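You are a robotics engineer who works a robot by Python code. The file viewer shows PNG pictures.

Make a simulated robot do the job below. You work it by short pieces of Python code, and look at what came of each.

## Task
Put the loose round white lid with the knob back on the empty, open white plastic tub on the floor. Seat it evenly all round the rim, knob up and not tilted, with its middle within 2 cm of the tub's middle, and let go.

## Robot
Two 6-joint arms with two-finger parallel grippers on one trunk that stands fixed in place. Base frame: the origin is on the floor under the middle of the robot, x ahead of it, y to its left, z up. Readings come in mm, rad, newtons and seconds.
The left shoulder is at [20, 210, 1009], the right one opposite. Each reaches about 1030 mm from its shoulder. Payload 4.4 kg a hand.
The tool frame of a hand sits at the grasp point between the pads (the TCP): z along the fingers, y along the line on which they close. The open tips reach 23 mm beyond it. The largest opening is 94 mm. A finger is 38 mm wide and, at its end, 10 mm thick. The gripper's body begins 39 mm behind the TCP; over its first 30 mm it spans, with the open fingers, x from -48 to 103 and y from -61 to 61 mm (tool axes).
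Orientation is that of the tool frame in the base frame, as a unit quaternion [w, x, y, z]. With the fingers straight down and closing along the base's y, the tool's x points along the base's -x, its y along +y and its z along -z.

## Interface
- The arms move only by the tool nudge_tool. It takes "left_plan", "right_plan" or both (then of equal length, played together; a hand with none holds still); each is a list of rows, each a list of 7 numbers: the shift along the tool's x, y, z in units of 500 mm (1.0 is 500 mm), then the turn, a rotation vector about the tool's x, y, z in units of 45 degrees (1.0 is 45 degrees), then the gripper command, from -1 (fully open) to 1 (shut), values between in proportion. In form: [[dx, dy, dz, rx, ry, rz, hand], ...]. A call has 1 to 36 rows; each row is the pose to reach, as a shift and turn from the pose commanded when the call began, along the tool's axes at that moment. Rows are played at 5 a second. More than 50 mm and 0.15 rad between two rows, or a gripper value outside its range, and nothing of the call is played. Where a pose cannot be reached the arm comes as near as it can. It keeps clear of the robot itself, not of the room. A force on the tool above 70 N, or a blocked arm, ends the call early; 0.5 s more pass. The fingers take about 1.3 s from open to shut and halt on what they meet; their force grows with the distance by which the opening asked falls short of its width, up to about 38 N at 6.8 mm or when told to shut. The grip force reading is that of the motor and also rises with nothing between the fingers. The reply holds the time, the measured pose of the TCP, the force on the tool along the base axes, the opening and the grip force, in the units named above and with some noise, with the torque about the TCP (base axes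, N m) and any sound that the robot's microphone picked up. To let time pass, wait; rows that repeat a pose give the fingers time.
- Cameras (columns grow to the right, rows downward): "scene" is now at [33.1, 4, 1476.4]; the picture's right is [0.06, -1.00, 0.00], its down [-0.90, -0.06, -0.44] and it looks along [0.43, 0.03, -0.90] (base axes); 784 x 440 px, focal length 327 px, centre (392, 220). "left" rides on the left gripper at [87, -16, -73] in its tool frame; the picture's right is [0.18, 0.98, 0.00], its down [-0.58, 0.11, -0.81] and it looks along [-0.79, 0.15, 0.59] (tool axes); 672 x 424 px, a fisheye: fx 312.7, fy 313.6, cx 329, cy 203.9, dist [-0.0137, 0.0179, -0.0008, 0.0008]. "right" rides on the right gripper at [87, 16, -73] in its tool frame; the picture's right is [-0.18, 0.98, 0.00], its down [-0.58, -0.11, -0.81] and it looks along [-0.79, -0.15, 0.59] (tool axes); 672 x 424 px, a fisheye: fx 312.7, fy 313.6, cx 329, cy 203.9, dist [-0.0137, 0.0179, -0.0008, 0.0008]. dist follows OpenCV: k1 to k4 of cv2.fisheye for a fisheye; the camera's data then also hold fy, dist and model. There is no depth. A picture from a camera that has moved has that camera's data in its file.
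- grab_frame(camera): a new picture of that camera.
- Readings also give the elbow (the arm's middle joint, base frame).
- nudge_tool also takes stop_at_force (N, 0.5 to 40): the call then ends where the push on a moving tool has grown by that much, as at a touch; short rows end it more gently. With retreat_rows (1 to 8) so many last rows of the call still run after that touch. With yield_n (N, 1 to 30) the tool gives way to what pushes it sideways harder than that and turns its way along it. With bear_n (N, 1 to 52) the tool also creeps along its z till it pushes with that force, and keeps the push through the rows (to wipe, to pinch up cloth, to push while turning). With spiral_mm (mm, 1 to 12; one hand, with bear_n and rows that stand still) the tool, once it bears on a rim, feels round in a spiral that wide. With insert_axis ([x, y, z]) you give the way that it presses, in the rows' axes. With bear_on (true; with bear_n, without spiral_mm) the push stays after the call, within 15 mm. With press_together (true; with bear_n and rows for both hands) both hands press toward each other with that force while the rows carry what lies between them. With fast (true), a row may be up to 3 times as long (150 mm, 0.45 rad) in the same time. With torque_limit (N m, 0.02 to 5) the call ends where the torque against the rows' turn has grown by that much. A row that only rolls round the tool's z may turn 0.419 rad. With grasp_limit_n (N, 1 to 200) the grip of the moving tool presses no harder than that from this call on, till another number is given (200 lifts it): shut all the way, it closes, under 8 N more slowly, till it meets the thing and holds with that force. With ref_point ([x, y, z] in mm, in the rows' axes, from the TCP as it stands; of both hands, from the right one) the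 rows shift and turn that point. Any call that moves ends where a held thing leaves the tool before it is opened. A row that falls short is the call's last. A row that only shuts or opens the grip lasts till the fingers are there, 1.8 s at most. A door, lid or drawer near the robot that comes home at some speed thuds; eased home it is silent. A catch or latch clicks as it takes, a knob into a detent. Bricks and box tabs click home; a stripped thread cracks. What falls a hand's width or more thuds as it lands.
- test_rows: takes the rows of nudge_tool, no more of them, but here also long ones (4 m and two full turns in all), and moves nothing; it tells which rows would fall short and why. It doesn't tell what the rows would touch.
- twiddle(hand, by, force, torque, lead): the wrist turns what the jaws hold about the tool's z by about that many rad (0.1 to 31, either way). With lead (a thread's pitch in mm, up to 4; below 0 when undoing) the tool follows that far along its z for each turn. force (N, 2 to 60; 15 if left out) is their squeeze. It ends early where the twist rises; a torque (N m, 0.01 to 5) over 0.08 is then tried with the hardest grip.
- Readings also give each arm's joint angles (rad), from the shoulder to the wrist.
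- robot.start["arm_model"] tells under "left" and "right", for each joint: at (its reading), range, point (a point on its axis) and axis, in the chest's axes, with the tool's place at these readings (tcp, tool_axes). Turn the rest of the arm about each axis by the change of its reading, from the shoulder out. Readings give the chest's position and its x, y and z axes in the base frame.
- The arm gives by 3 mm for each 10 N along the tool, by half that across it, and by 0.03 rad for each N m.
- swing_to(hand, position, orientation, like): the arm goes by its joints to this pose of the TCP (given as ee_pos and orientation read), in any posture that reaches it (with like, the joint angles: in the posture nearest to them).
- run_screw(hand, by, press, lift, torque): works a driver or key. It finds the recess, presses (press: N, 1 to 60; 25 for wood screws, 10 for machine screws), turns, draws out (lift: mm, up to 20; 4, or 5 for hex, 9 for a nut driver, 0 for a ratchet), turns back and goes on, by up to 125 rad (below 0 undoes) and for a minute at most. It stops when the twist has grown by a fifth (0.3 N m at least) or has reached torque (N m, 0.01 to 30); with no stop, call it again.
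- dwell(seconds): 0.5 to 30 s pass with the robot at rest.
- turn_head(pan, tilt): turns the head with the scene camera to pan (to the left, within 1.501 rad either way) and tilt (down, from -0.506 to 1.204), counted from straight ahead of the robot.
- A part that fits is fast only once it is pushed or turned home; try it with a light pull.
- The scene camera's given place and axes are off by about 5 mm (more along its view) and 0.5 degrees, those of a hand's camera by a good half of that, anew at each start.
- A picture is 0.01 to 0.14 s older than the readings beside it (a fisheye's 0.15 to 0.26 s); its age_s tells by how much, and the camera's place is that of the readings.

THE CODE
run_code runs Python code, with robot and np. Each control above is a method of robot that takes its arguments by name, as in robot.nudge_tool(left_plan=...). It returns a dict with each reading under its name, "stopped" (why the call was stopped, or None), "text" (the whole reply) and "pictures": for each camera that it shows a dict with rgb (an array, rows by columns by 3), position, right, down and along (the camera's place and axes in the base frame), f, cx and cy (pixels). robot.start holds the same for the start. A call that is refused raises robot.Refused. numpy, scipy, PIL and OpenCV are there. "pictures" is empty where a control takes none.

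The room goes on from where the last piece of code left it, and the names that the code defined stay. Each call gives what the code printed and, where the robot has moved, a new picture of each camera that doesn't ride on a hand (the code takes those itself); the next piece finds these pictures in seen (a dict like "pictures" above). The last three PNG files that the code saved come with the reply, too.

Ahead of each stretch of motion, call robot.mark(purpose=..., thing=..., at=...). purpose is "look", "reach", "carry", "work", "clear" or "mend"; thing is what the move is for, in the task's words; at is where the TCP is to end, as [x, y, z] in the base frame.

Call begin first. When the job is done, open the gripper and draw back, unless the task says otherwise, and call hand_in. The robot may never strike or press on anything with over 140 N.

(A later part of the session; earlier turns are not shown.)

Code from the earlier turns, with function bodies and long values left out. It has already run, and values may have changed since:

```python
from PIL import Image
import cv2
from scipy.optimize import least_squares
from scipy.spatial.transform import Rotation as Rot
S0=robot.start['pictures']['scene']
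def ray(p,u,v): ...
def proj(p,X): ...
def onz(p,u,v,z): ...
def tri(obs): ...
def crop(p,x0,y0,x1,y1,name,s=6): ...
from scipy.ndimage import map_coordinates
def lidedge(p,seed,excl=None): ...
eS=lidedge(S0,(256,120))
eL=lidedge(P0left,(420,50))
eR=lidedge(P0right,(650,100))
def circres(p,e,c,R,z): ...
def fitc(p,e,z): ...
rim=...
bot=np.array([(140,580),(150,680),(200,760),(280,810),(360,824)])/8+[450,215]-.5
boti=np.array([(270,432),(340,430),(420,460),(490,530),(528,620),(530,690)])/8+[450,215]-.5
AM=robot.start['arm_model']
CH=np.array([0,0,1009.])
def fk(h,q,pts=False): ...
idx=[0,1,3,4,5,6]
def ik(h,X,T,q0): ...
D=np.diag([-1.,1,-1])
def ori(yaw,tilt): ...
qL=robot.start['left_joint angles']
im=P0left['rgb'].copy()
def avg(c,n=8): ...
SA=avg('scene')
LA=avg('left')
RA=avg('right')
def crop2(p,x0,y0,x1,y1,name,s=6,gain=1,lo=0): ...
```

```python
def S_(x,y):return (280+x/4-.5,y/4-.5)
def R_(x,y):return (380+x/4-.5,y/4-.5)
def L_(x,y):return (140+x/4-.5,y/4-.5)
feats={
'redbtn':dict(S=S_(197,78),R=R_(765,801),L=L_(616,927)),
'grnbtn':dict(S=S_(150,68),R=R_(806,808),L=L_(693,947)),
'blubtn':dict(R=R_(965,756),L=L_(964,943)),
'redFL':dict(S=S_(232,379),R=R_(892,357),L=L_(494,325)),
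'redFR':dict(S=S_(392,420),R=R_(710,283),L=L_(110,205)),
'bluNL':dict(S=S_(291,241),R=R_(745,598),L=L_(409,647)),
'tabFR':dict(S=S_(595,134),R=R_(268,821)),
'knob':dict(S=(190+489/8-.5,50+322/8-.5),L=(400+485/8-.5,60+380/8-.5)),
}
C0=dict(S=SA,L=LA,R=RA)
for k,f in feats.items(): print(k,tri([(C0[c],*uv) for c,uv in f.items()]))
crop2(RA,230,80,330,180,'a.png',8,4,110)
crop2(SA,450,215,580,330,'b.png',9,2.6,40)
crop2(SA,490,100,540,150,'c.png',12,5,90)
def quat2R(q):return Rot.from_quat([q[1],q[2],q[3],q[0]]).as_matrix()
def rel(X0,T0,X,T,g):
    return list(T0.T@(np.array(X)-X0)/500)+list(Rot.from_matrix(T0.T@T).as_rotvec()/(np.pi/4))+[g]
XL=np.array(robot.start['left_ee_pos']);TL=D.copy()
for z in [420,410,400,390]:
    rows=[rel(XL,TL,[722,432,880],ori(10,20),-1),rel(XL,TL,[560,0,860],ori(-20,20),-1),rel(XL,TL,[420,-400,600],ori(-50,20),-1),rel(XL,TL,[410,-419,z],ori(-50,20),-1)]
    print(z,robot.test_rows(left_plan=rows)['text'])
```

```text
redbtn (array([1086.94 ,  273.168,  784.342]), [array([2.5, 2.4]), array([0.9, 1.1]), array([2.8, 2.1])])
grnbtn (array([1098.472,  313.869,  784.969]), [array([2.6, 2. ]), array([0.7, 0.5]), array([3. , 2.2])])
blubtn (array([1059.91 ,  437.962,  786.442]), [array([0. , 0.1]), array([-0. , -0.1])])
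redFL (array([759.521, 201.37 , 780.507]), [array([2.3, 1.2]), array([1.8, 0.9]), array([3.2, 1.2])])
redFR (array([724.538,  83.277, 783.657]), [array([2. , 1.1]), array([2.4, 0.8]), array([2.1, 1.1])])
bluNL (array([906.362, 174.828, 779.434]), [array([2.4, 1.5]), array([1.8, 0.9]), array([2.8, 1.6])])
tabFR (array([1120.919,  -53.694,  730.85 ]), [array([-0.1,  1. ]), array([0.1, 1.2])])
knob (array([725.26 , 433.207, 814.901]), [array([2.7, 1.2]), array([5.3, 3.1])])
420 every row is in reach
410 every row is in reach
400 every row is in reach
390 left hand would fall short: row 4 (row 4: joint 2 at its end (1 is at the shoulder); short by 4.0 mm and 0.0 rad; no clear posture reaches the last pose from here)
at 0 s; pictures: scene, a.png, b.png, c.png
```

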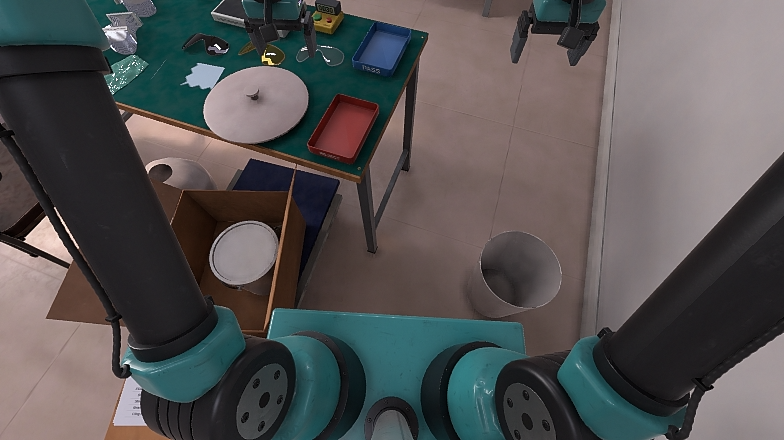

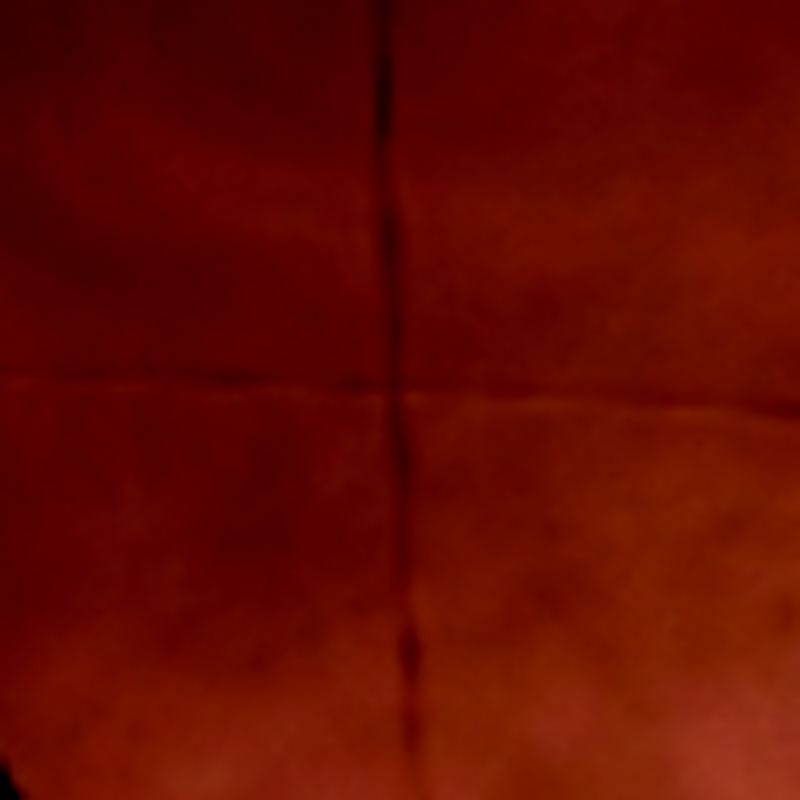

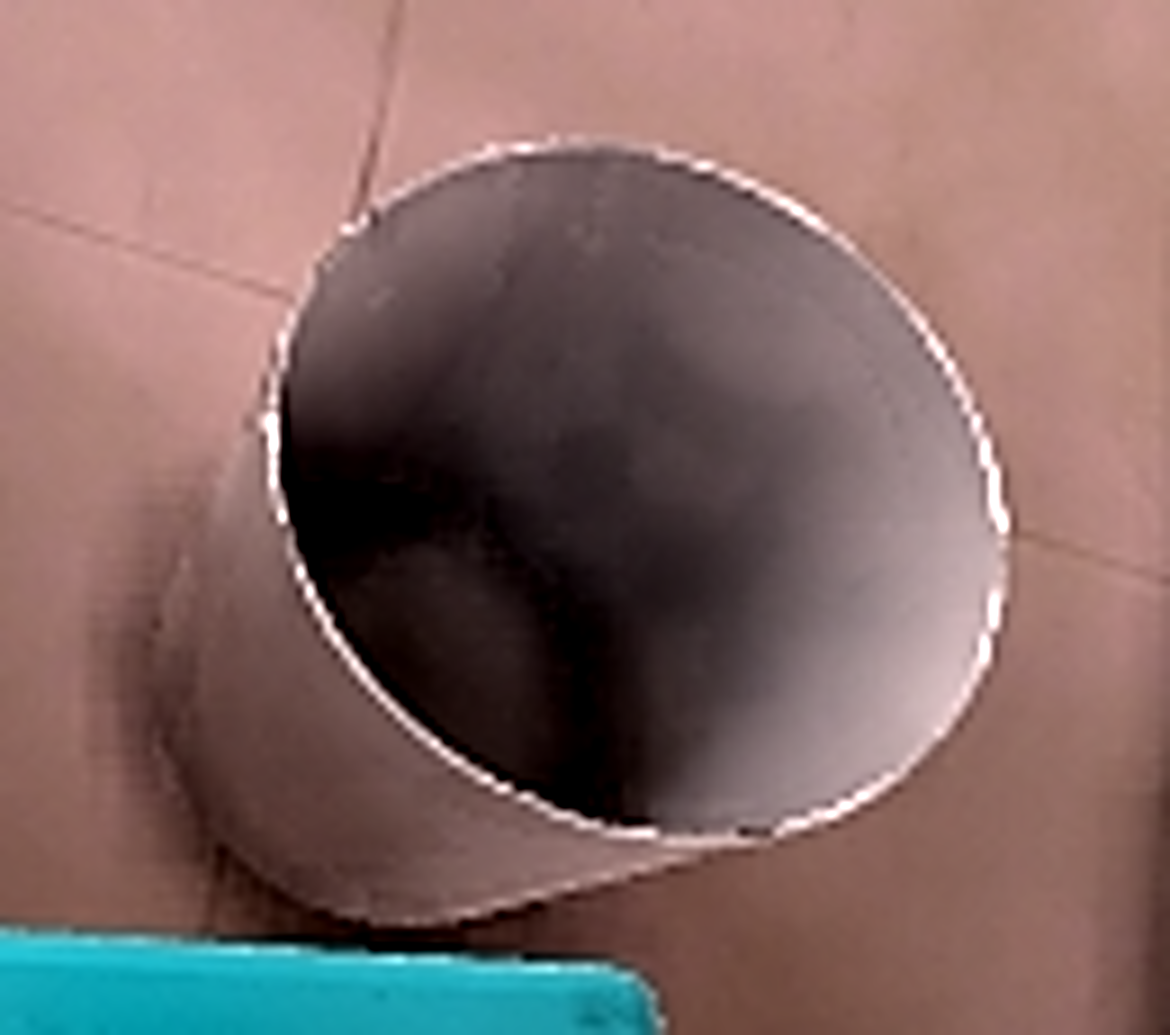

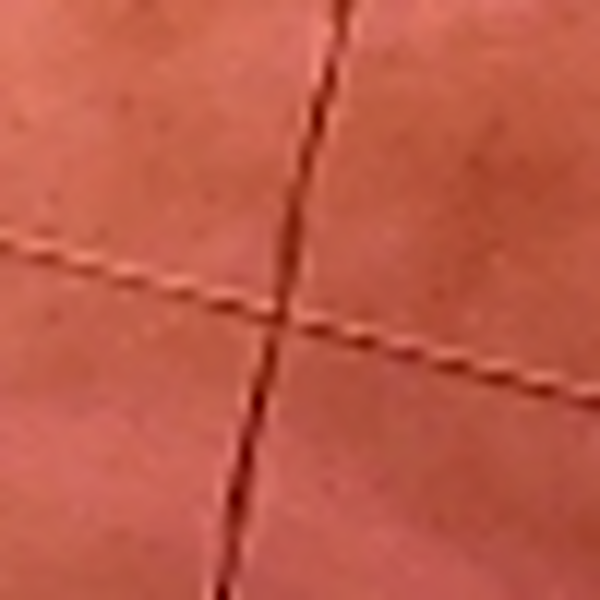

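```python
def adj(p,x):
    # x: rot (deg) and shift (mm) in the camera's own axes
    A=np.c_[p['right'],p['down'],p['along']];U,_,Vt=np.linalg.svd(A);A=U@Vt
    B=A@Rot.from_rotvec(np.radians(x[:3])).as_matrix()
    q=dict(p);q['right'],q['down'],q['along']=B.T;q['position']=np.array(p['position'])+A@x[3:6];return q
def rays(p,e):
    e=np.asarray(e,float)
    if p.get('model')=='fisheye':
        x=(e[:,0]-p['cx'])/p['f'];y=(e[:,1]-p['cy'])/p['fy'];td=np.hypot(x,y);k=p['dist'];t=td.copy()
        for i in range(8):
            t-=(t*(1+k[0]*t**2+k[1]*t**4+k[2]*t**6+k[3]*t**8)-td)/(1+3*k[0]*t**2+5*k[1]*t**4+7*k[2]*t**6+9*k[3]*t**8)
        d=np.c_[np.sin(t)*x/td,np.sin(t)*y/td,np.cos(t)]
    else: d=np.c_[(e[:,0]-p['cx'])/p['f'],(e[:,1]-p['cy'])/p['f'],np.ones(len(e))]
    return d@np.array([p['right'],p['down'],p['along']])
def onzs(p,e,z):
    d=rays(p,e);o=np.array(p['position']);return o+d*((z-o[2])/d[:,2])[:,None]
def edge_from_circle(p,c,R,z,n=120,w=5,ch=0,cond=None):
    im=p.get('f32',p['rgb']).astype(float);out=[]
    for a in np.linspace(0,2*np.pi,n,endpoint=False):
        d3=np.array([np.cos(a),np.sin(a),0]);t3=np.array([-d3[1],d3[0],0]);X=np.array([c[0],c[1],z])+R*d3
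        q=proj(p,X)[0];t=proj(p,X+t3)[0]-q;d=np.array([t[1],-t[0]]);d/=np.linalg.norm(d)
        if d@(proj(p,X+d3)[0]-q)<0:d=-d
        if not(w+2<q[0]<im.shape[1]-w-3 and w+2<q[1]<im.shape[0]-w-3):continue
        ts=np.arange(-w,w+.01,.25);pr=np.array([map_coordinates(im[...,k],[q[1]+ts*d[1],q[0]+ts*d[0]],order=1) for k in range(3)])
        ins=pr[:,:4].mean(1);outs=pr[:,-4:].mean(1)
        if cond and not cond(ins,outs):continue
        g=pr[ch];mid=(ins[ch]+outs[ch])/2;k=np.where(g<mid)[0][0]-1
        if k<0:continue
        out.append(q+(ts[k]+(g[k]-mid)/(g[k]-g[k+1])*.25)*d)
    return np.array(out)
green=lambda i,o:i[0]>120 and o[1]>o[0]+15 and o[0]<50
eL=eL[eL[:,1]<200];print(fitc(LA,eL,770))
cl=fitc(LA,eL,770)[0]
eL=edge_from_circle(LA,cl[:2],cl[2],770,w=7,cond=green)
eS=edge_from_circle(SA,(731.3,444.3),150.4,770,w=3,cond=green)
eR=edge_from_circle(RA,(719.7,426.3),150.7,770,w=4,cond=green)
print(len(eL),len(eS),len(eR))
tile=dict(S=(490+281/12-.5,100+320/12-.5),R=(230+395/8-.5,80+390/8-.5))
def lidres(p,e,cx,cy,R,z,th):
    # outline = top edge on the far side, lower edge on the near side
    P=onzs(p,e,z);r1=np.hypot(P[:,0]-cx,P[:,1]-cy)-R
    P2=onzs(p,e,z-th);r2=np.hypot(P2[:,0]-cx,P2[:,1]-cy)-R
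    dist=np.linalg.norm(P-p['position'],axis=1)
    return np.minimum(r1,r2)/dist*p['f']*.8
names=list(feats)
def ba(x):
    cams={c:adj(C0[c],x[6*i:6*i+6]) for i,c in enumerate('SLR')}
    r=[x[0:3]/.35,x[3:6]/np.array([3.5,3.5,6]),x[6:9]/.2,x[9:12]/2,x[12:15]/.2,x[15:18]/2]
    cx,cy,R,z,th=x[18:23]
    for c,e in zip('SLR',(eS,eL,eR)): r.append(lidres(cams[c],e,cx,cy,R,z,th)/1.0)
    r.append([(th-4)/3])
    for c,uv in tile.items(): r.append((proj(cams[c],[x[23],x[24],0])[0]-uv)/.4)
    for i,k in enumerate(names):
        for c,uv in feats[k].items(): r.append((proj(cams[c],x[25+3*i:28+3*i])[0]-uv)/.6)
    return np.concatenate(r)
x0=np.r_[np.zeros(18),725,433,150,770,4,1300,-600,np.concatenate([tri([(C0[c],*uv) for c,uv in feats[k].items()])[0] for k in names])]
r=least_squares(ba,x0,loss='soft_l1');x=r.x
sd=np.sqrt(np.diag(np.linalg.inv(r.jac.T@r.jac)))
print(x[:18].reshape(3,6),sd[:6]);print('lid',x[18:23],sd[18:23]);print(x[23:25]);print(dict(zip(names,x[25:].reshape(-1,3))));print(r.cost,r.fun[-46:])
XS=x[:6];XLc=x[6:12];XRc=x[12:18]
SC=adj(SA,XS)
# rim ridge
g=SA['f32'].mean(2);rp=[]
for a in np.linspace(0,2*np.pi,90,endpoint=False):
    d3=np.array([np.cos(a),np.sin(a),0]);X=np.array([409.9,-419,378])+139.5*d3
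    q=proj(SA,X)[0];d=proj(SA,X+d3)[0]-q;d/=np.linalg.norm(d)
    ts=np.arange(-2.5,2.51,.1);pr=map_coordinates(g,[q[1]+ts*d[1],q[0]+ts*d[0]],order=3)
    rp.append(q+ts[pr.argmax()]*d)
rp=np.array(rp)
bot=np.array([(157,640),(157,720),(180,790),(220,848),(280,893),(340,918),(400,927),(460,922)])/9+[450,215]-.5
for cam in (SA,SC):
    for z in [350,360,370,380,390,400]:print(z,fitc(cam,rp,z))
    print(fitc(cam,bot,0),fitc(cam,np.r_[bot,boti],2))
```

```text
(array([724. , 425. , 146.1]), np.float64(0.26))
55 67 25
[[-0.113  0.604 -0.018 -0.04  -0.002  6.833]
 [-0.091  0.04  -0.037  0.516  0.233 -0.793]
 [ 0.039 -0.011  0.078 -0.371  0.179  0.372]] [0.172 0.157 0.176 2.76  2.915 5.565]
lid [725.09  427.793 147.62  769.143   2.094] [2.588 3.362 1.457 3.546 1.898]
[1393.626 -634.679]
{'redbtn': array([1084.279,  268.233,  783.638]), 'grnbtn': array([1094.718,  308.163,  785.011]), 'blubtn': array([1063.483,  440.483,  785.423]), 'redFL': array([759.863, 197.715, 778.585]), 'redFR': array([724.911,  79.612, 781.399]), 'bluNL': array([906.582, 170.839, 777.598]), 'tabFR': array([1087.856,  -63.125,  750.265]), 'knob': array([725.44 , 428.111, 811.186])}
4.85780771557388 [ 0.272 -0.4    0.152 -0.37  -0.127  1.005 -0.009  0.372 -0.042  0.216  0.055  0.21  -0.102 -0.557  0.001  0.655  0.06   0.319  0.014 -0.246 -0.382 -0.334
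 -0.173  0.064 -0.058 -0.189 -0.342 -0.006 -0.081 -0.217 -0.096  0.166  0.106 -0.037  0.045  0.249  0.059 -0.209 -0.027  0.479  0.035  0.355 -0.146 -0.055
 -0.065 -0.039]
350 (array([ 419.6, -429.1,  142.9]), np.float64(1.28))
360 (array([ 416.2, -425.2,  141.6]), np.float64(1.27))
370 (array([ 412.8, -421.4,  140.4]), np.float64(1.26))
380 (array([ 409.3, -417.5,  139.1]), np.float64(1.25))
390 (array([ 405.9, -413.7,  137.8]), np.float64(1.23))
400 (array([ 402.5, -409.8,  136.6]), np.float64(1.22))
(array([ 410.4, -420.9,  110.2]), np.float64(0.55)) (array([ 412.2, -421. ,  112. ]), np.float64(1.01))
350 (array([ 418.4, -440.6,  142.8]), np.float64(1.19))
360 (array([ 415. , -436.7,  141.6]), np.float64(1.18))
370 (array([ 411.5, -432.7,  140.3]), np.float64(1.17))
380 (array([ 408.1, -428.7,  139. ]), np.float64(1.16))
390 (array([ 404.7, -424.8,  137.7]), np.float64(1.15))
400 (array([ 401.3, -420.8,  136.5]), np.float64(1.14))
(array([ 408.8, -435.5,  110. ]), np.float64(0.58)) (array([ 410.7, -436. ,  112. ]), np.float64(0.93))
at 0 s; pictures: none, as the robot has not moved
```

```python
from scipy.interpolate import CubicSpline, PchipInterpolator
def path(wps,n):
    # wps: rows of x,y,z,yaw,tilt,grip ; smooth curve with eased speed
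    W=np.array(wps,float);d=np.r_[0,np.cumsum(np.linalg.norm(np.diff(W[:,:3],axis=0),axis=1))]
    sp=PchipInterpolator(d,W)
    tt=np.linspace(0,1,1001);v=np.minimum(1,np.minimum(tt,1-tt)/.25);v=v*v*(3-2*v)*.5+v*.5;s=np.cumsum(v);s=(s-s[0])/(s[-1]-s[0])
    return sp(np.interp(np.arange(1,n+1)/n,tt,s)*d[-1])
def segd(a,b,P):
    t=np.clip((P-a)@(b-a)/((b-a)@(b-a)),0,1);return np.linalg.norm(P-(a+t[:,None]*(b-a)),axis=1).min()
XR=np.array([588,-241.5,1076.7])
RH=np.array([XR+D@np.array([x,y,z]) for x in(-48,0,50,110) for y in(-61,0,61) for z in(-39,-110)]+[XR+D@np.array([x,y,23]) for x in(-19,19) for y in(-57,57)])
PR=fk('right',robot.start['right_joint angles'],True)[2]
RF=np.r_[np.linspace(PR[1],PR[3],12),np.linspace(PR[3],PR[5],12)]
def check(P,q):
    for w in P:
        T=ori(w[3],w[4]);q,e=ik('left',w[:3],T,q);J=fk('left',q,True)[2]
        print(w.round(0),q.round(2),round(e,1),'hand',int(min(segd(J[3],J[5],RH),segd(J[5],w[:3],RH))),'arm',int(min(segd(J[3],J[5],RF),segd(J[1],J[3],RF))))
    return q
print([onz(SC,*uv,750) for uv in [S_(320,710),S_(595,134),(115,102)]])
A=path([[643.6,255.5,1025.9,0,0,-1],[685,375,950,13,14,-.8],[703,420,870,20,20,-.6]],10)
q=check(A,qL)
Cw=[[723.6,427.5,811,20,20,1],[715,412,872,19,20,1],[570,170,885,5,20,1],[450,-110,850,-15,20,1],[418,-340,670,-36,20,1],[411,-428,520,-44,20,1],[411,-434,460,-45,20,1]]
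q=check(path(Cw,34),q)
for z in [410,400,390,385]:
    rows=[rel(XL,TL,w[:3],ori(w[3],w[4]),-1) for w in Cw]+[rel(XL,TL,[410,-433,z],ori(-45,20),-1)]
    print(z,robot.test_rows(left_plan=rows)['text'])
P=onzs(SC,rp,370);print((np.hypot(P[:,0]-411.5,P[:,1]+432.7)-140.3).round(1))
```

```text
[array([501.42 , 109.505, 750.   ]), array([1089.734,  -63.189,  750.   ]), array([713.56 , 848.498, 750.   ])]
[ 645.  261. 1024.    1.    1.   -1.] [-0.13  0.57  0.    1.67 -0.42  0.98  0.39] 0.0 hand 441 arm 419
[ 652.  280. 1017.    2.    3.   -1.] [-0.1   0.57  0.    1.68 -0.45  0.93  0.41] 0.0 hand 460 arm 419
[ 661.  308. 1003.    5.    6.   -1.] [-0.05  0.57  0.    1.69 -0.49  0.85  0.44] 0.0 hand 487 arm 419
[670. 335. 986.   8.   9.  -1.] [ 0.    0.58  0.    1.7  -0.54  0.77  0.49] 0.0 hand 511 arm 419
[679. 358. 967.  11.  12.  -1.] [ 0.05  0.6   0.    1.71 -0.61  0.68  0.55] 0.0 hand 530 arm 419
[686. 378. 946.  13.  14.  -1.] [ 0.09  0.62  0.    1.72 -0.69  0.61  0.64] 0.0 hand 544 arm 419
[693. 396. 922.  16.  17.  -1.] [ 0.13  0.66  0.    1.74 -0.8   0.53  0.75] 0.0 hand 555 arm 419
[699. 410. 894.  18.  19.  -1.] [ 0.18  0.69  0.    1.75 -0.94  0.46  0.89] 0.0 hand 565 arm 419
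[702. 418. 875.  20.  20.  -1.] [ 0.2   0.72  0.    1.76 -1.05  0.42  1.01] 0.0 hand 571 arm 419
[703. 420. 870.  20.  20.  -1.] [ 0.21  0.73  0.    1.77 -1.08  0.41  1.04] 0.0 hand 572 arm 419
[723. 427. 813.  20.  20.   1.] [ 0.25  0.84  0.    1.69 -1.18  0.37  1.11] 0.0 hand 578 arm 419
[723. 426. 820.  20.  20.   1.] [ 0.25  0.83  0.    1.69 -1.15  0.38  1.09] 0.0 hand 577 arm 419
[722. 424. 835.  20.  20.   1.] [ 0.23  0.81  0.    1.7  -1.11  0.4   1.05] 0.0 hand 574 arm 419
[719. 420. 856.  19.  20.   1.] [ 0.21  0.77  0.    1.71 -1.05  0.42  1.  ] 0.0 hand 570 arm 419
[715. 412. 872.  19.  20.   1.] [ 0.19  0.74  0.    1.72 -1.03  0.43  0.98] 0.0 hand 565 arm 419
[707. 398. 875.  18.  20.   1.] [ 0.18  0.72  0.    1.77 -1.08  0.42  1.04] 0.0 hand 558 arm 419
[692. 374. 878.  17.  20.   1.] [ 0.16  0.7   0.    1.86 -1.18  0.4   1.14] 0.0 hand 540 arm 419
[669. 339. 881.  15.  20.   1.] [ 0.13  0.66  0.    1.96 -1.33  0.38  1.3 ] 0.0 hand 507 arm 419
[642. 294. 883.  12.  20.   1.] [ 0.09  0.63  0.    2.08 -1.51  0.37  1.49] 0.0 hand 465 arm 419
[613. 247. 884.  10.  20.   1.] [ 0.03  0.61  0.    2.18 -1.67  0.37  1.67] 0.0 hand 421 arm 419
[586. 200. 885.   7.  20.   1.] [-0.03  0.61  0.    2.26 -1.79  0.39  1.82] 0.0 hand 379 arm 419
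[564. 158. 885.   4.  20.   1.] [-0.1   0.61  0.    2.31 -1.86  0.4   1.93] 0.0 hand 340 arm 419
[542. 116. 883.   1.  20.   1.] [-0.17  0.63  0.    2.35 -1.92  0.42  2.02] 0.0 hand 301 arm 419
[521.  73. 880.  -1.  20.   1.] [-0.25  0.65  0.    2.38 -1.96  0.43  2.1 ] 0.0 hand 264 arm 399
[500.  29. 875.  -4.  20.   1.] [-0.33  0.69  0.    2.4  -2.    0.45  2.18] 0.0 hand 230 arm 378
[481. -14. 869.  -8.  20.   1.] [-0.42  0.73  0.    2.4  -2.01  0.45  2.24] 0.0 hand 200 arm 359
[465. -56. 861. -11.  20.   1.] [-0.5   0.78  0.    2.38 -2.02  0.45  2.27] 0.0 hand 177 arm 339
[453. -97. 853. -14.  20.   1.] [-0.58  0.83  0.    2.34 -2.01  0.44  2.29] 0.0 hand 160 arm 319
[ 445. -136.  842.  -17.   20.    1.] [-0.64  0.89  0.    2.29 -1.99  0.43  2.28] 0.0 hand 146 arm 300
[ 438. -176.  822.  -21.   20.    1.] [-0.69  0.97  0.    2.23 -2.    0.41  2.28] 0.0 hand 139 arm 283
[ 432. -215.  795.  -24.   20.    1.] [-0.73  1.06  0.    2.16 -2.03  0.4   2.29] 0.0 hand 134 arm 269
[ 427. -252.  763.  -28.   20.    1.] [-0.76  1.15  0.    2.07 -2.05  0.39  2.28] 0.0 hand 132 arm 259
[ 423. -288.  729.  -31.   20.    1.] [-0.79  1.25  0.    1.97 -2.06  0.37  2.26] 0.0 hand 133 arm 251
[ 420. -320.  693.  -34.   20.    1.] [-0.81  1.34  0.    1.87 -2.06  0.35  2.23] 0.0 hand 136 arm 249
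[ 417. -349.  659.  -37.   20.    1.] [-0.83  1.43  0.    1.77 -2.04  0.33  2.18] 0.0 hand 142 arm 257
[ 415. -378.  622.  -39.   20.    1.] [-0.85  1.53  0.    1.65 -1.98  0.31  2.11] 0.0 hand 153 arm 252
[ 413. -403.  585.  -41.   20.    1.] [-0.87  1.63  0.    1.53 -1.91  0.29  2.01] 0.0 hand 169 arm 246
[ 411. -420.  551.  -43.   20.    1.] [-0.88  1.71  0.    1.42 -1.84  0.27  1.92] 0.0 hand 189 arm 244
[ 411. -428.  521.  -44.   20.    1.] [-0.89  1.78  0.    1.33 -1.79  0.26  1.86] 0.0 hand 210 arm 245
[ 411. -431.  498.  -44.   20.    1.] [-0.88  1.84  0.    1.27 -1.75  0.26  1.81] 0.0 hand 229 arm 247
[ 411. -433.  480.  -45.   20.    1.] [-0.88  1.88  0.    1.22 -1.72  0.25  1.77] 0.0 hand 245 arm 248
[ 411. -434.  468.  -45.   20.    1.] [-0.88  1.91  0.    1.18 -1.69  0.25  1.74] 0.0 hand 256 arm 250
[ 411. -434.  462.  -45.   20.    1.] [-0.88  1.92  0.    1.16 -1.68  0.25  1.73] 0.0 hand 262 arm 250
[ 411. -434.  460.  -45.   20.    1.] [-0.88  1.93  0.    1.16 -1.68  0.25  1.72] 0.0 hand 263 arm 250
410 every row is in reach
400 left hand would fall short: row 8 (row 8: joint 2 at its end (1 is at the shoulder); short by 6.0 mm and 0.0 rad; no clear posture reaches the last pose from here)
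390 left hand would fall short: row 8 (row 8: joint 2 at its end (1 is at the shoulder); short by 16.0 mm and 0.0 rad; no clear posture reaches the last pose from here)
385 left hand would fall short: row 8 (row 8: joint 2 at its end (1 is at the shoulder); short by 20.0 mm and 0.0 rad; no clear posture reaches the last pose from here)
[ 2.5  1.6 -0.1 -0.9  0.6 -0.6 -0.3 -0.7 -0.3 -0.7  1.1 -0.7  1.5  2.9  4.6  0.5 -0.2  0.2 -0.1  5.8 -0.4 -0.7 -1.3 -0.6  0.5 -0.9 -1.2 -0.1 -0.8 -0.5  0.6
 -0.1 -0.4 -0.1 -0.1 -0.1 -0.1 -0.1 -0.8  0.6 -0.4 -0.4 -0.1  0.6 -1.   1.   1.   0.7  2.3  0.7  0.2  0.2  0.3  0.  -0.2 -0.4 -0.7  0.3 -0.2  0.1 -0.1  0.3
  0.6 -0.6 -0.6 -2.9  1.1 -0.9  0.5 -0.6 -0.3 -1.1 -0.4  0.3 -0.5  0.2  0.1  0.1 -0.4  0.3  0.2 -0.3  0.5 -0.5 -0.6  1.  -0.8 -0.5  1.5  3. ]
at 0 s; pictures: scene
```

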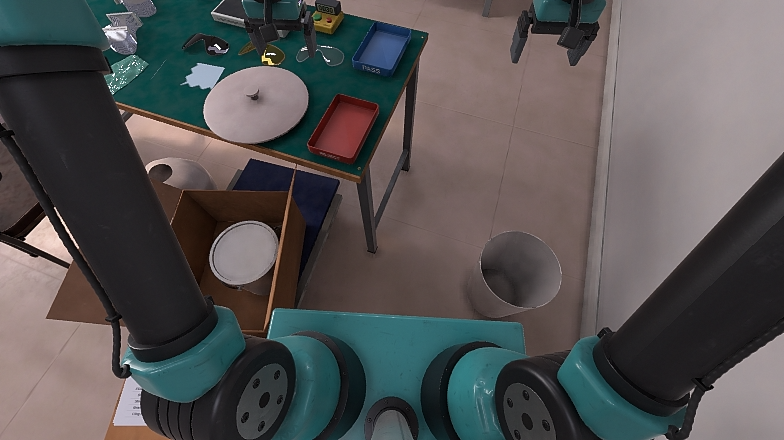

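```python
def gam(p,x0,y0,x1,y1,name,s=10,g=.55):
    a=cv2.resize(p.get('f32',p['rgb']).astype(np.float32)[y0:y1,x0:x1],None,fx=s,fy=s,interpolation=cv2.INTER_CUBIC)
    a=(np.clip(a/255,0,1)**g*255).astype(np.uint8);Image.fromarray(a).save(name)
gam(RA,605,35,672,145,'a.png')
gam(SA,225,85,320,155,'b.png',12)
for tilt,yaw in [(20,-45),(20,-55),(23,-50),(25,-50),(25,-58)]:
    rows=[rel(XL,TL,w[:3],ori(w[3],tilt),-1) for w in Cw]+[rel(XL,TL,np.array([411,-434,375])-12*ori(yaw,tilt)[:,2],ori(yaw,tilt),-1)]
    print(tilt,yaw,robot.test_rows(left_plan=rows)['text'])
```

```text
20 -45 left hand would fall short: row 8 (row 8: joint 2 at its end (1 is at the shoulder); short by 18.0 mm and 0.0 rad; no clear posture reaches the last pose from here)
20 -55 left hand would fall short: row 8 (row 8: joint 2 at its end (1 is at the shoulder); short by 16.0 mm and 0.035 rad; no clear posture reaches the last pose from here)
23 -50 left hand would fall short: row 8 (row 8: joint 2 at its end (1 is at the shoulder); short by 15.0 mm and 0.017 rad; no clear posture reaches the last pose from here)
25 -50 left hand would fall short: row 8 (row 8: joint 2 at its end (1 is at the shoulder); short by 15.0 mm and 0.017 rad; no clear posture reaches the last pose from here)
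25 -58 left hand would fall short: row 8 (row 8: joint 2 at its end (1 is at the shoulder); short by 14.0 mm and 0.035 rad; no clear posture reaches the last pose from here)
at 0 s; pictures: scene, a.png, b.png
```

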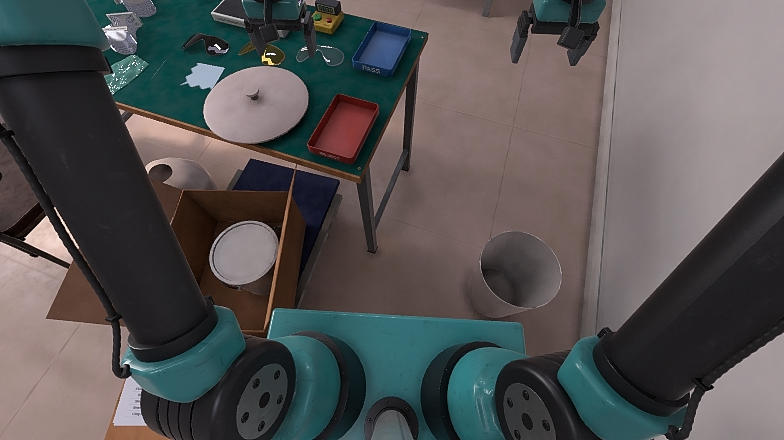

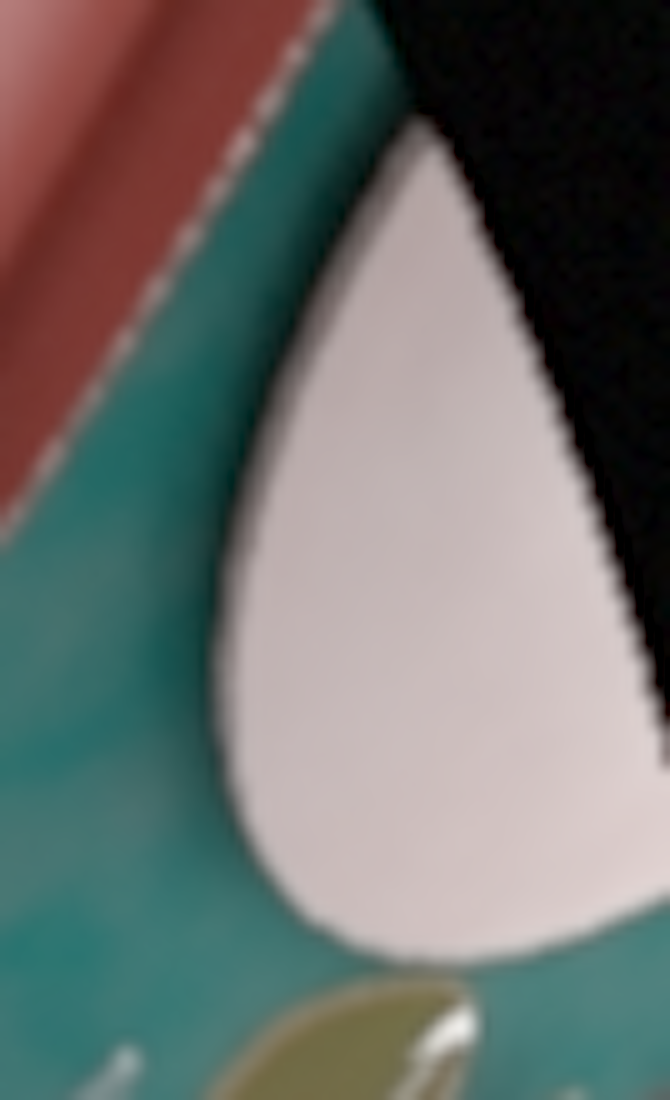

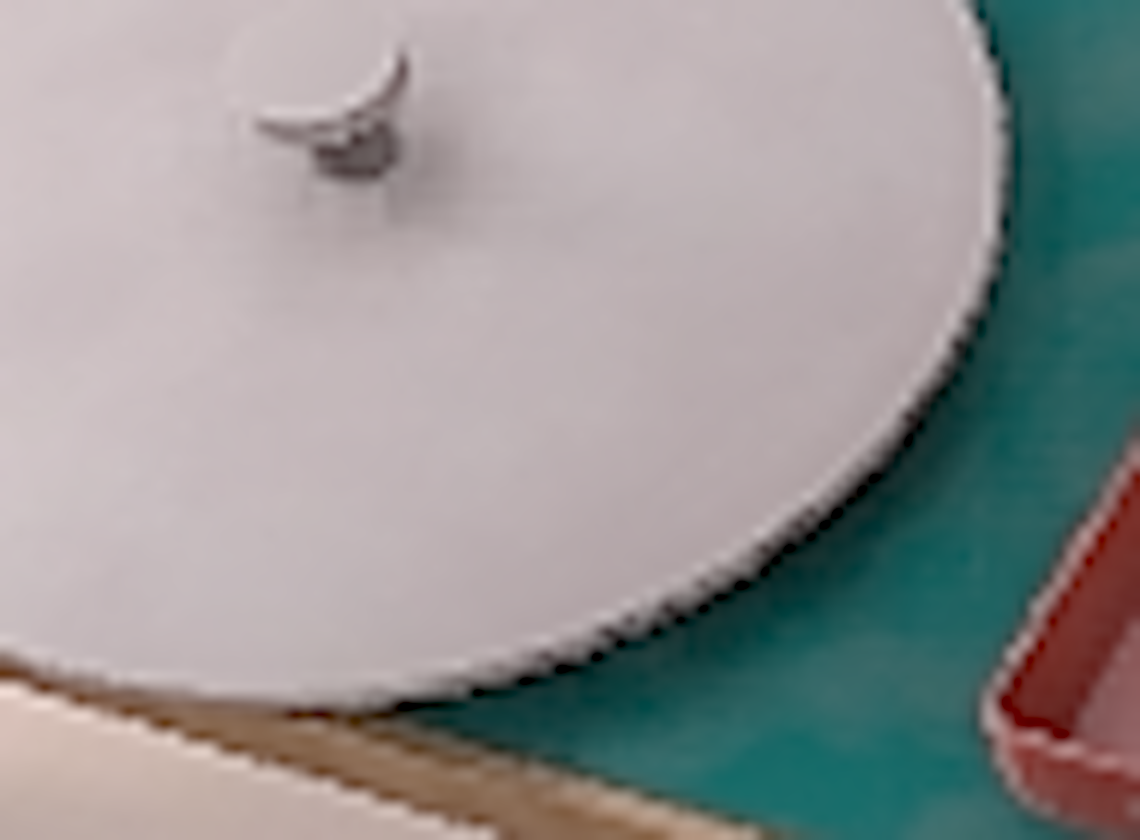

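```python
CUR=np.array([643.8,255.3,1026.0,0,0,-1.])
def show(r):
    print(r['stopped'],{k:r[k] for k in r if k.startswith('left') or k=='time_s'})
def play(P,**kw):
    global CUR
    T0=ori(CUR[3],CUR[4])
    rows=[[float(v) for v in rel(CUR[:3],T0,w[:3],ori(w[3],w[4]),np.clip(w[5],-1,1))] for w in P]
    r=robot.nudge_tool(left_plan=rows,**kw);CUR=np.array(P[-1],float);print(r['text']);return r
TI=22
zt=ori(20,TI)[:,2];KN=np.array([725.3,428,806])
pre=KN-70*zt;print(pre)
A=path([CUR,[683,375,950,13,15,-.8],[*pre,20,TI,-.6]],11)
robot.mark(purpose='reach',thing='knob of the round white lid',at=[float(v) for v in KN-10*zt])
r=play(A)
L1=avg('left',5);crop2(L1,0,0,672,424,'a.png',2)
```

```text
[700.659 419.031 870.903]
time_s: 2.7
left_ee_pos: [699.7, 420.4, 869.9]
left_orientation: [0.187, -0.168, 0.967, 0.032]
left_ft_force: [-0.8, 0.9, 0.3]
left_torque: [-0.01, -0.02, -0.02]
left_width: 76.0
left_grasp_force: 0.0
left_joint angles: [0.227, 0.712, 0.0, 1.808, -1.225, 0.375, 1.164]
left_elbow: [348.5, 392.3, 1289.5]
right_ee_pos: [587.8, -242.7, 1077.3]
right_orientation: [0.0, 0.0, 1.0, 0.0]
right_ft_force: [-0.6, 0.2, -0.5]
right_torque: [-0.04, 0.0, -0.01]
right_width: 94.3
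right_grasp_force: 0.1
right_joint angles: [-0.209, 0.424, 0.0, 1.792, -0.4, 1.037, 0.433]
right_elbow: [245.8, -307.2, 1411.2]
left joints allow a turn about the tool's z of: [4.189, -1.745]
chest position: [0.2, -0.9, 1008.3]
chest axes: [[1.0, 0.0, 0.0], [0.0, 1.0, 0.0], [0.0, 0.0, 1.0]]
head pan, tilt: [0.063, 1.121]
at 3 s; pictures: scene, a.png
```

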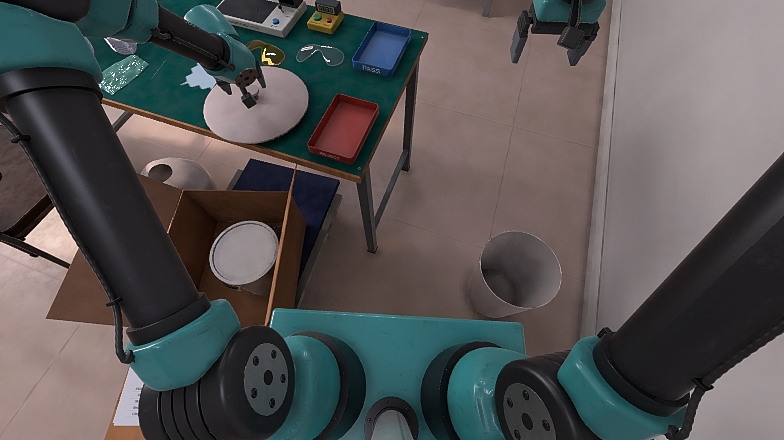

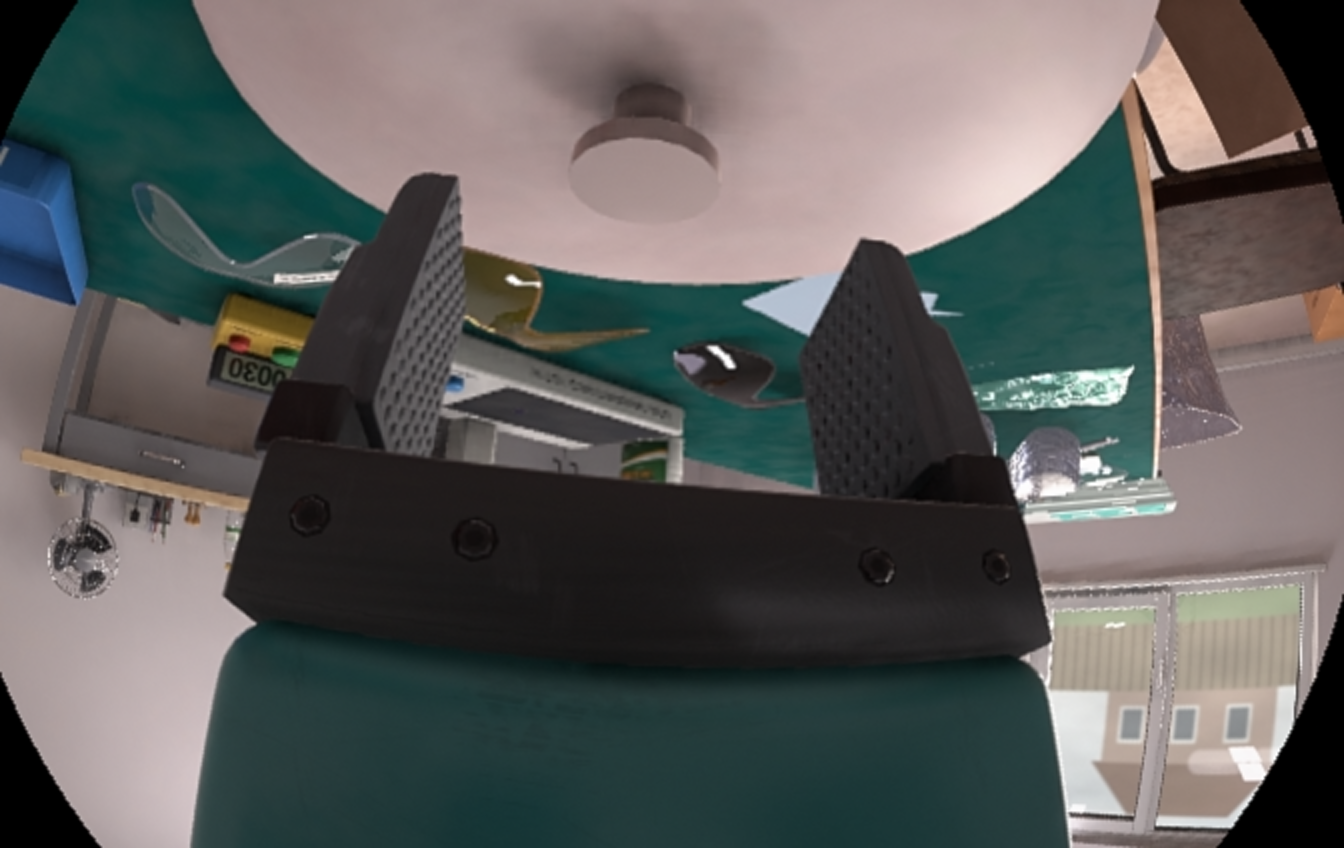

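```python
def circ(c,R,z,n=90):
    a=np.linspace(0,2*np.pi,n,endpoint=False);return np.c_[c[0]+R*np.cos(a),c[1]+R*np.sin(a),np.full(n,z)]
def overlay(p,box,curves,name,s=6,gain=1,lo=0):
    a=np.ascontiguousarray(crop2(p,*box,None,s,gain,lo))
    cols=[(255,255,0),(0,255,255),(255,0,0),(0,255,0),(0,0,255)]
    for c,col in zip(curves,cols):
        for u,v in proj(p,c): cv2.circle(a,(int(round((u+.5-box[0])*s)),int(round((v+.5-box[1])*s))),1,col,-1)
    Image.fromarray(a).save(name)
L1c=adj(L1,XLc)
overlay(L1c,(260,20,390,150),[circ(KN,19.5,811),circ(KN,19.5,801),circ(KN,11,769),circ(KN,147.6,769,400)],'a.png',8)
eL1=edge_from_circle(L1c,KN,147.6,769,w=7,cond=green)
LAc=adj(LA,XLc)
for z in [764,766,768,770,772]:print(z,fitc(L1c,eL1,z),fitc(LAc,eL,z))
```

```text
764 (array([729.8, 427.8, 151.7]), np.float64(0.28)) (array([727.4, 430.6, 150.1]), np.float64(0.22))
766 (array([728. , 426.9, 149.6]), np.float64(0.27)) (array([726.4, 429.4, 149.2]), np.float64(0.22))
768 (array([726.3, 426.1, 147.5]), np.float64(0.27)) (array([725.4, 428.3, 148.3]), np.float64(0.22))
770 (array([724.5, 425.3, 145.3]), np.float64(0.27)) (array([724.4, 427.1, 147.4]), np.float64(0.21))
772 (array([722.7, 424.4, 143.2]), np.float64(0.26)) (array([723.3, 426. , 146.5]), np.float64(0.21))
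at 3 s; pictures: a.png
```

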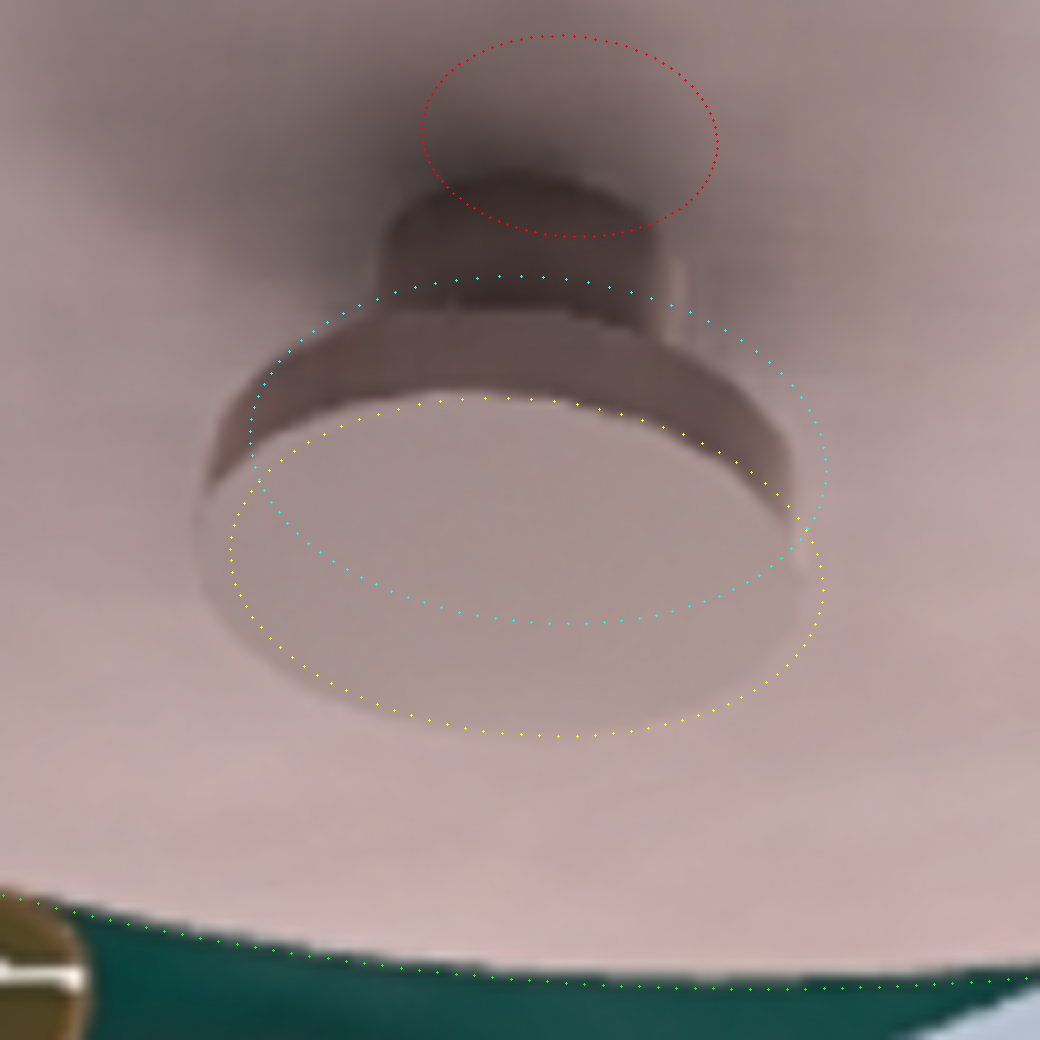

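```python
KN=np.array([726,426.3,807.5]);OFF=np.array([-.8,1.2,-.8])
G=KN-10*zt-OFF
A=path([CUR,[*G,20,TI,-.35]],6)
A=np.r_[A,[[*G,20,TI,1]],[[*G,20,TI,1]]]
robot.mark(purpose='reach',thing='knob of the round white lid',at=[float(v) for v in G])
r=play(A);rG=r
L2=avg('left',5);crop2(L2,0,0,672,424,'a.png',2)
```

```text
time_s: 5.2
left_ee_pos: [723.0, 423.6, 818.6]
left_orientation: [0.19, -0.171, 0.966, 0.032]
left_ft_force: [-0.2, -0.7, -0.2]
left_mean force: [-0.56, -0.28, 0.73]
left_torque: [-0.12, -0.1, -0.08]
left_width: 39.0
left_grasp_force: 38.1
left_joint angles: [0.264, 0.824, 0.0, 1.731, -1.344, 0.346, 1.262]
left_elbow: [374.8, 399.0, 1247.6]
right_ee_pos: [587.8, -242.7, 1077.2]
right_orientation: [0.0, 0.0, 1.0, 0.0]
right_ft_force: [-0.9, 0.6, 0.1]
right_mean force: [0.22, 0.28, -0.11]
right_torque: [0.0, -0.01, 0.01]
right_width: 94.3
right_grasp_force: 0.0
right_joint angles: [-0.209, 0.424, 0.0, 1.792, -0.4, 1.037, 0.433]
right_elbow: [245.8, -307.2, 1411.2]
left joints allow a turn about the tool's z of: [4.189, -1.745]
chest position: [0.2, -0.9, 1008.3]
chest axes: [[1.0, 0.0, 0.0], [0.0, 1.0, 0.0], [0.0, 0.0, 1.0]]
head pan, tilt: [0.063, 1.121]
at 5 s; pictures: scene, a.png
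```

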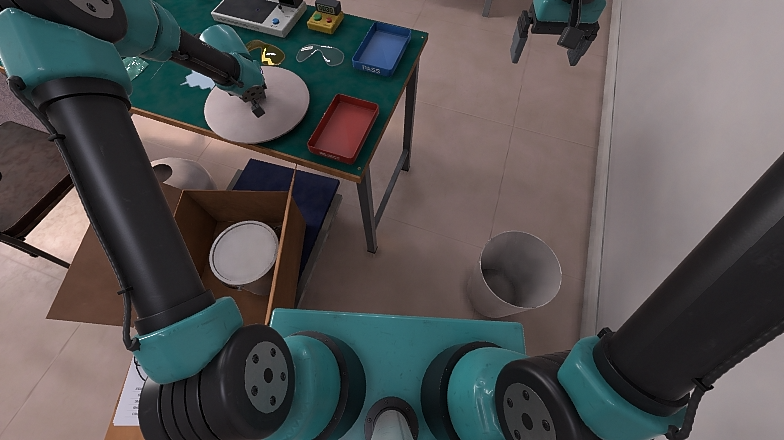

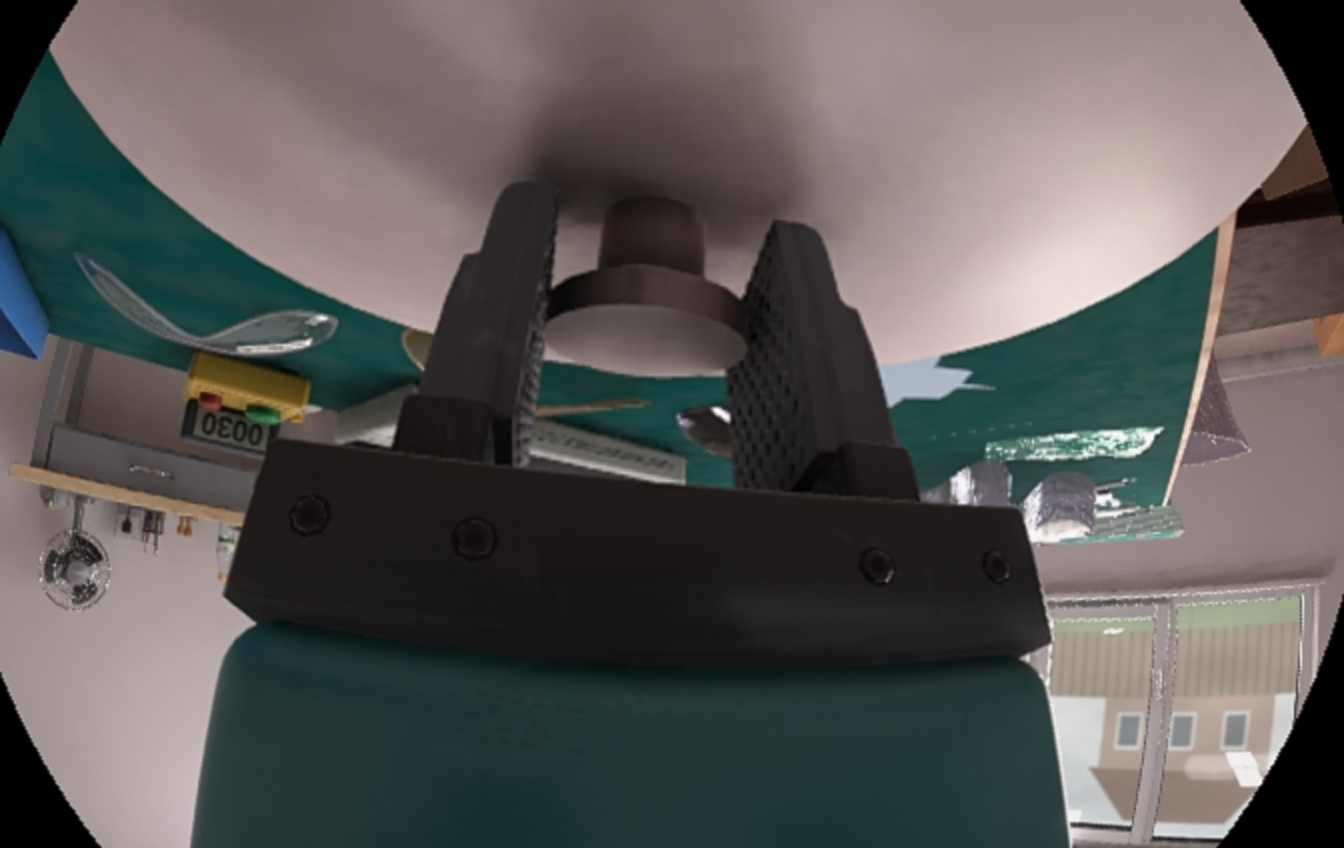

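```python
S2=avg('scene',4)
YW=-48
H=np.array([408.5,-430.8,470])
Cw=[CUR,[716,412,878,19,TI,1],[570,170,898,4,TI,1],[450,-110,852,-17,TI,1],[416,-338,672,-38,TI,1],[409,-425,528,-47,TI,1],[*H,YW,TI,1]]
P=path(Cw,36)
print(np.linalg.norm(np.diff(np.r_[[CUR],P][:,:3],axis=0),axis=1).max())
T0=ori(CUR[3],CUR[4])
t=robot.test_rows(left_plan=[[float(v) for v in rel(CUR[:3],T0,w[:3],ori(w[3],w[4]),1)] for w in P])['text'];print(t)
if 'every row' in t:
    robot.mark(purpose='carry',thing='round white lid to the open white tub',at=[408.5,-430.8,427.])
    r=play(P);rH=r
    L3=avg('left',5);S3=avg('scene',8)
    crop2(L3,0,0,672,424,'a.png',2);crop2(S3,450,205,580,330,'b.png',8,1.5)
```

```text
52.77721636236044
every row is in reach
Traceback (most recent call last):
  File "code13", line 12, in <module>
    r=play(P);rH=r
  File "code10", line 9, in play
    r=robot.nudge_tool(left_plan=rows,**kw);CUR=np.array(P[-1],float);print(r['text']);return r
Refused: row 10 steps farther than a row can; nothing moved
at 5 s; pictures: scene
```

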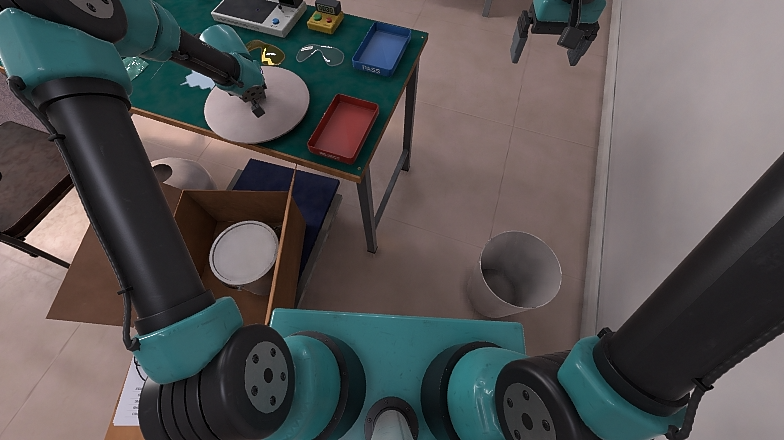

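```python
def path(wps,n,ramp=.25):
    W=np.array(wps,float);d=np.r_[0,np.cumsum(np.linalg.norm(np.diff(W[:,:3],axis=0),axis=1))]
    sp=PchipInterpolator(d,W);u=np.linspace(0,d[-1],2000);arc=np.r_[0,np.cumsum(np.linalg.norm(np.diff(sp(u)[:,:3],axis=0),axis=1))]
    tt=np.linspace(0,1,1001);v=np.minimum(1,np.minimum(tt,1-tt)/ramp);v=v*v*(3-2*v)*.5+v*.5;s=np.cumsum(v);s=(s-s[0])/(s[-1]-s[0])
    return sp(np.interp(np.interp(np.arange(1,n+1)/n,tt,s)*arc[-1],arc,u))
P=path(Cw,36,.22)
st=np.linalg.norm(np.diff(np.r_[[CUR],P][:,:3],axis=0),axis=1).max();print(st)
t=robot.test_rows(left_plan=[[float(v) for v in rel(CUR[:3],T0,w[:3],ori(w[3],w[4]),1)] for w in P])['text'];print(t)
if 'every row' in t and st<49.5:
    robot.mark(purpose='carry',thing='round white lid to the open white tub',at=[408.5,-430.8,427.])
    r=play(P);rH=r
    L3=avg('left',5);S3=avg('scene',8)
    crop2(L3,0,0,672,424,'a.png',2);crop2(S3,450,205,580,330,'b.png',8,1.5)
```

```text
42.09330518318334
every row is in reach
time_s: 12.6
left_ee_pos: [408.9, -429.9, 471.0]
left_orientation: [0.173, 0.4, 0.897, -0.077]
left_ft_force: [-0.5, -0.6, -1.9]
left_torque: [0.01, 0.02, -0.01]
left_width: 39.0
left_grasp_force: 38.2
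left_joint angles: [-0.841, 1.894, 0.0, 1.218, -1.963, 0.244, 1.916]
left_elbow: [308.2, -155.2, 946.8]
right_ee_pos: [587.8, -242.7, 1077.2]
right_orientation: [0.0, 0.0, 1.0, 0.0]
right_ft_force: [0.3, -0.6, 0.0]
right_torque: [0.02, 0.01, 0.03]
right_width: 94.3
right_grasp_force: 0.0
right_joint angles: [-0.209, 0.424, 0.0, 1.792, -0.4, 1.037, 0.433]
right_elbow: [245.8, -307.2, 1411.2]
left joints allow a turn about the tool's z of: [4.887, -1.047]
chest position: [0.2, -0.9, 1008.3]
chest axes: [[1.0, 0.0, 0.0], [0.0, 1.0, 0.0], [0.0, 0.0, 1.0]]
head pan, tilt: [0.063, 1.121]
at 13 s; pictures: scene, a.png, b.png
```

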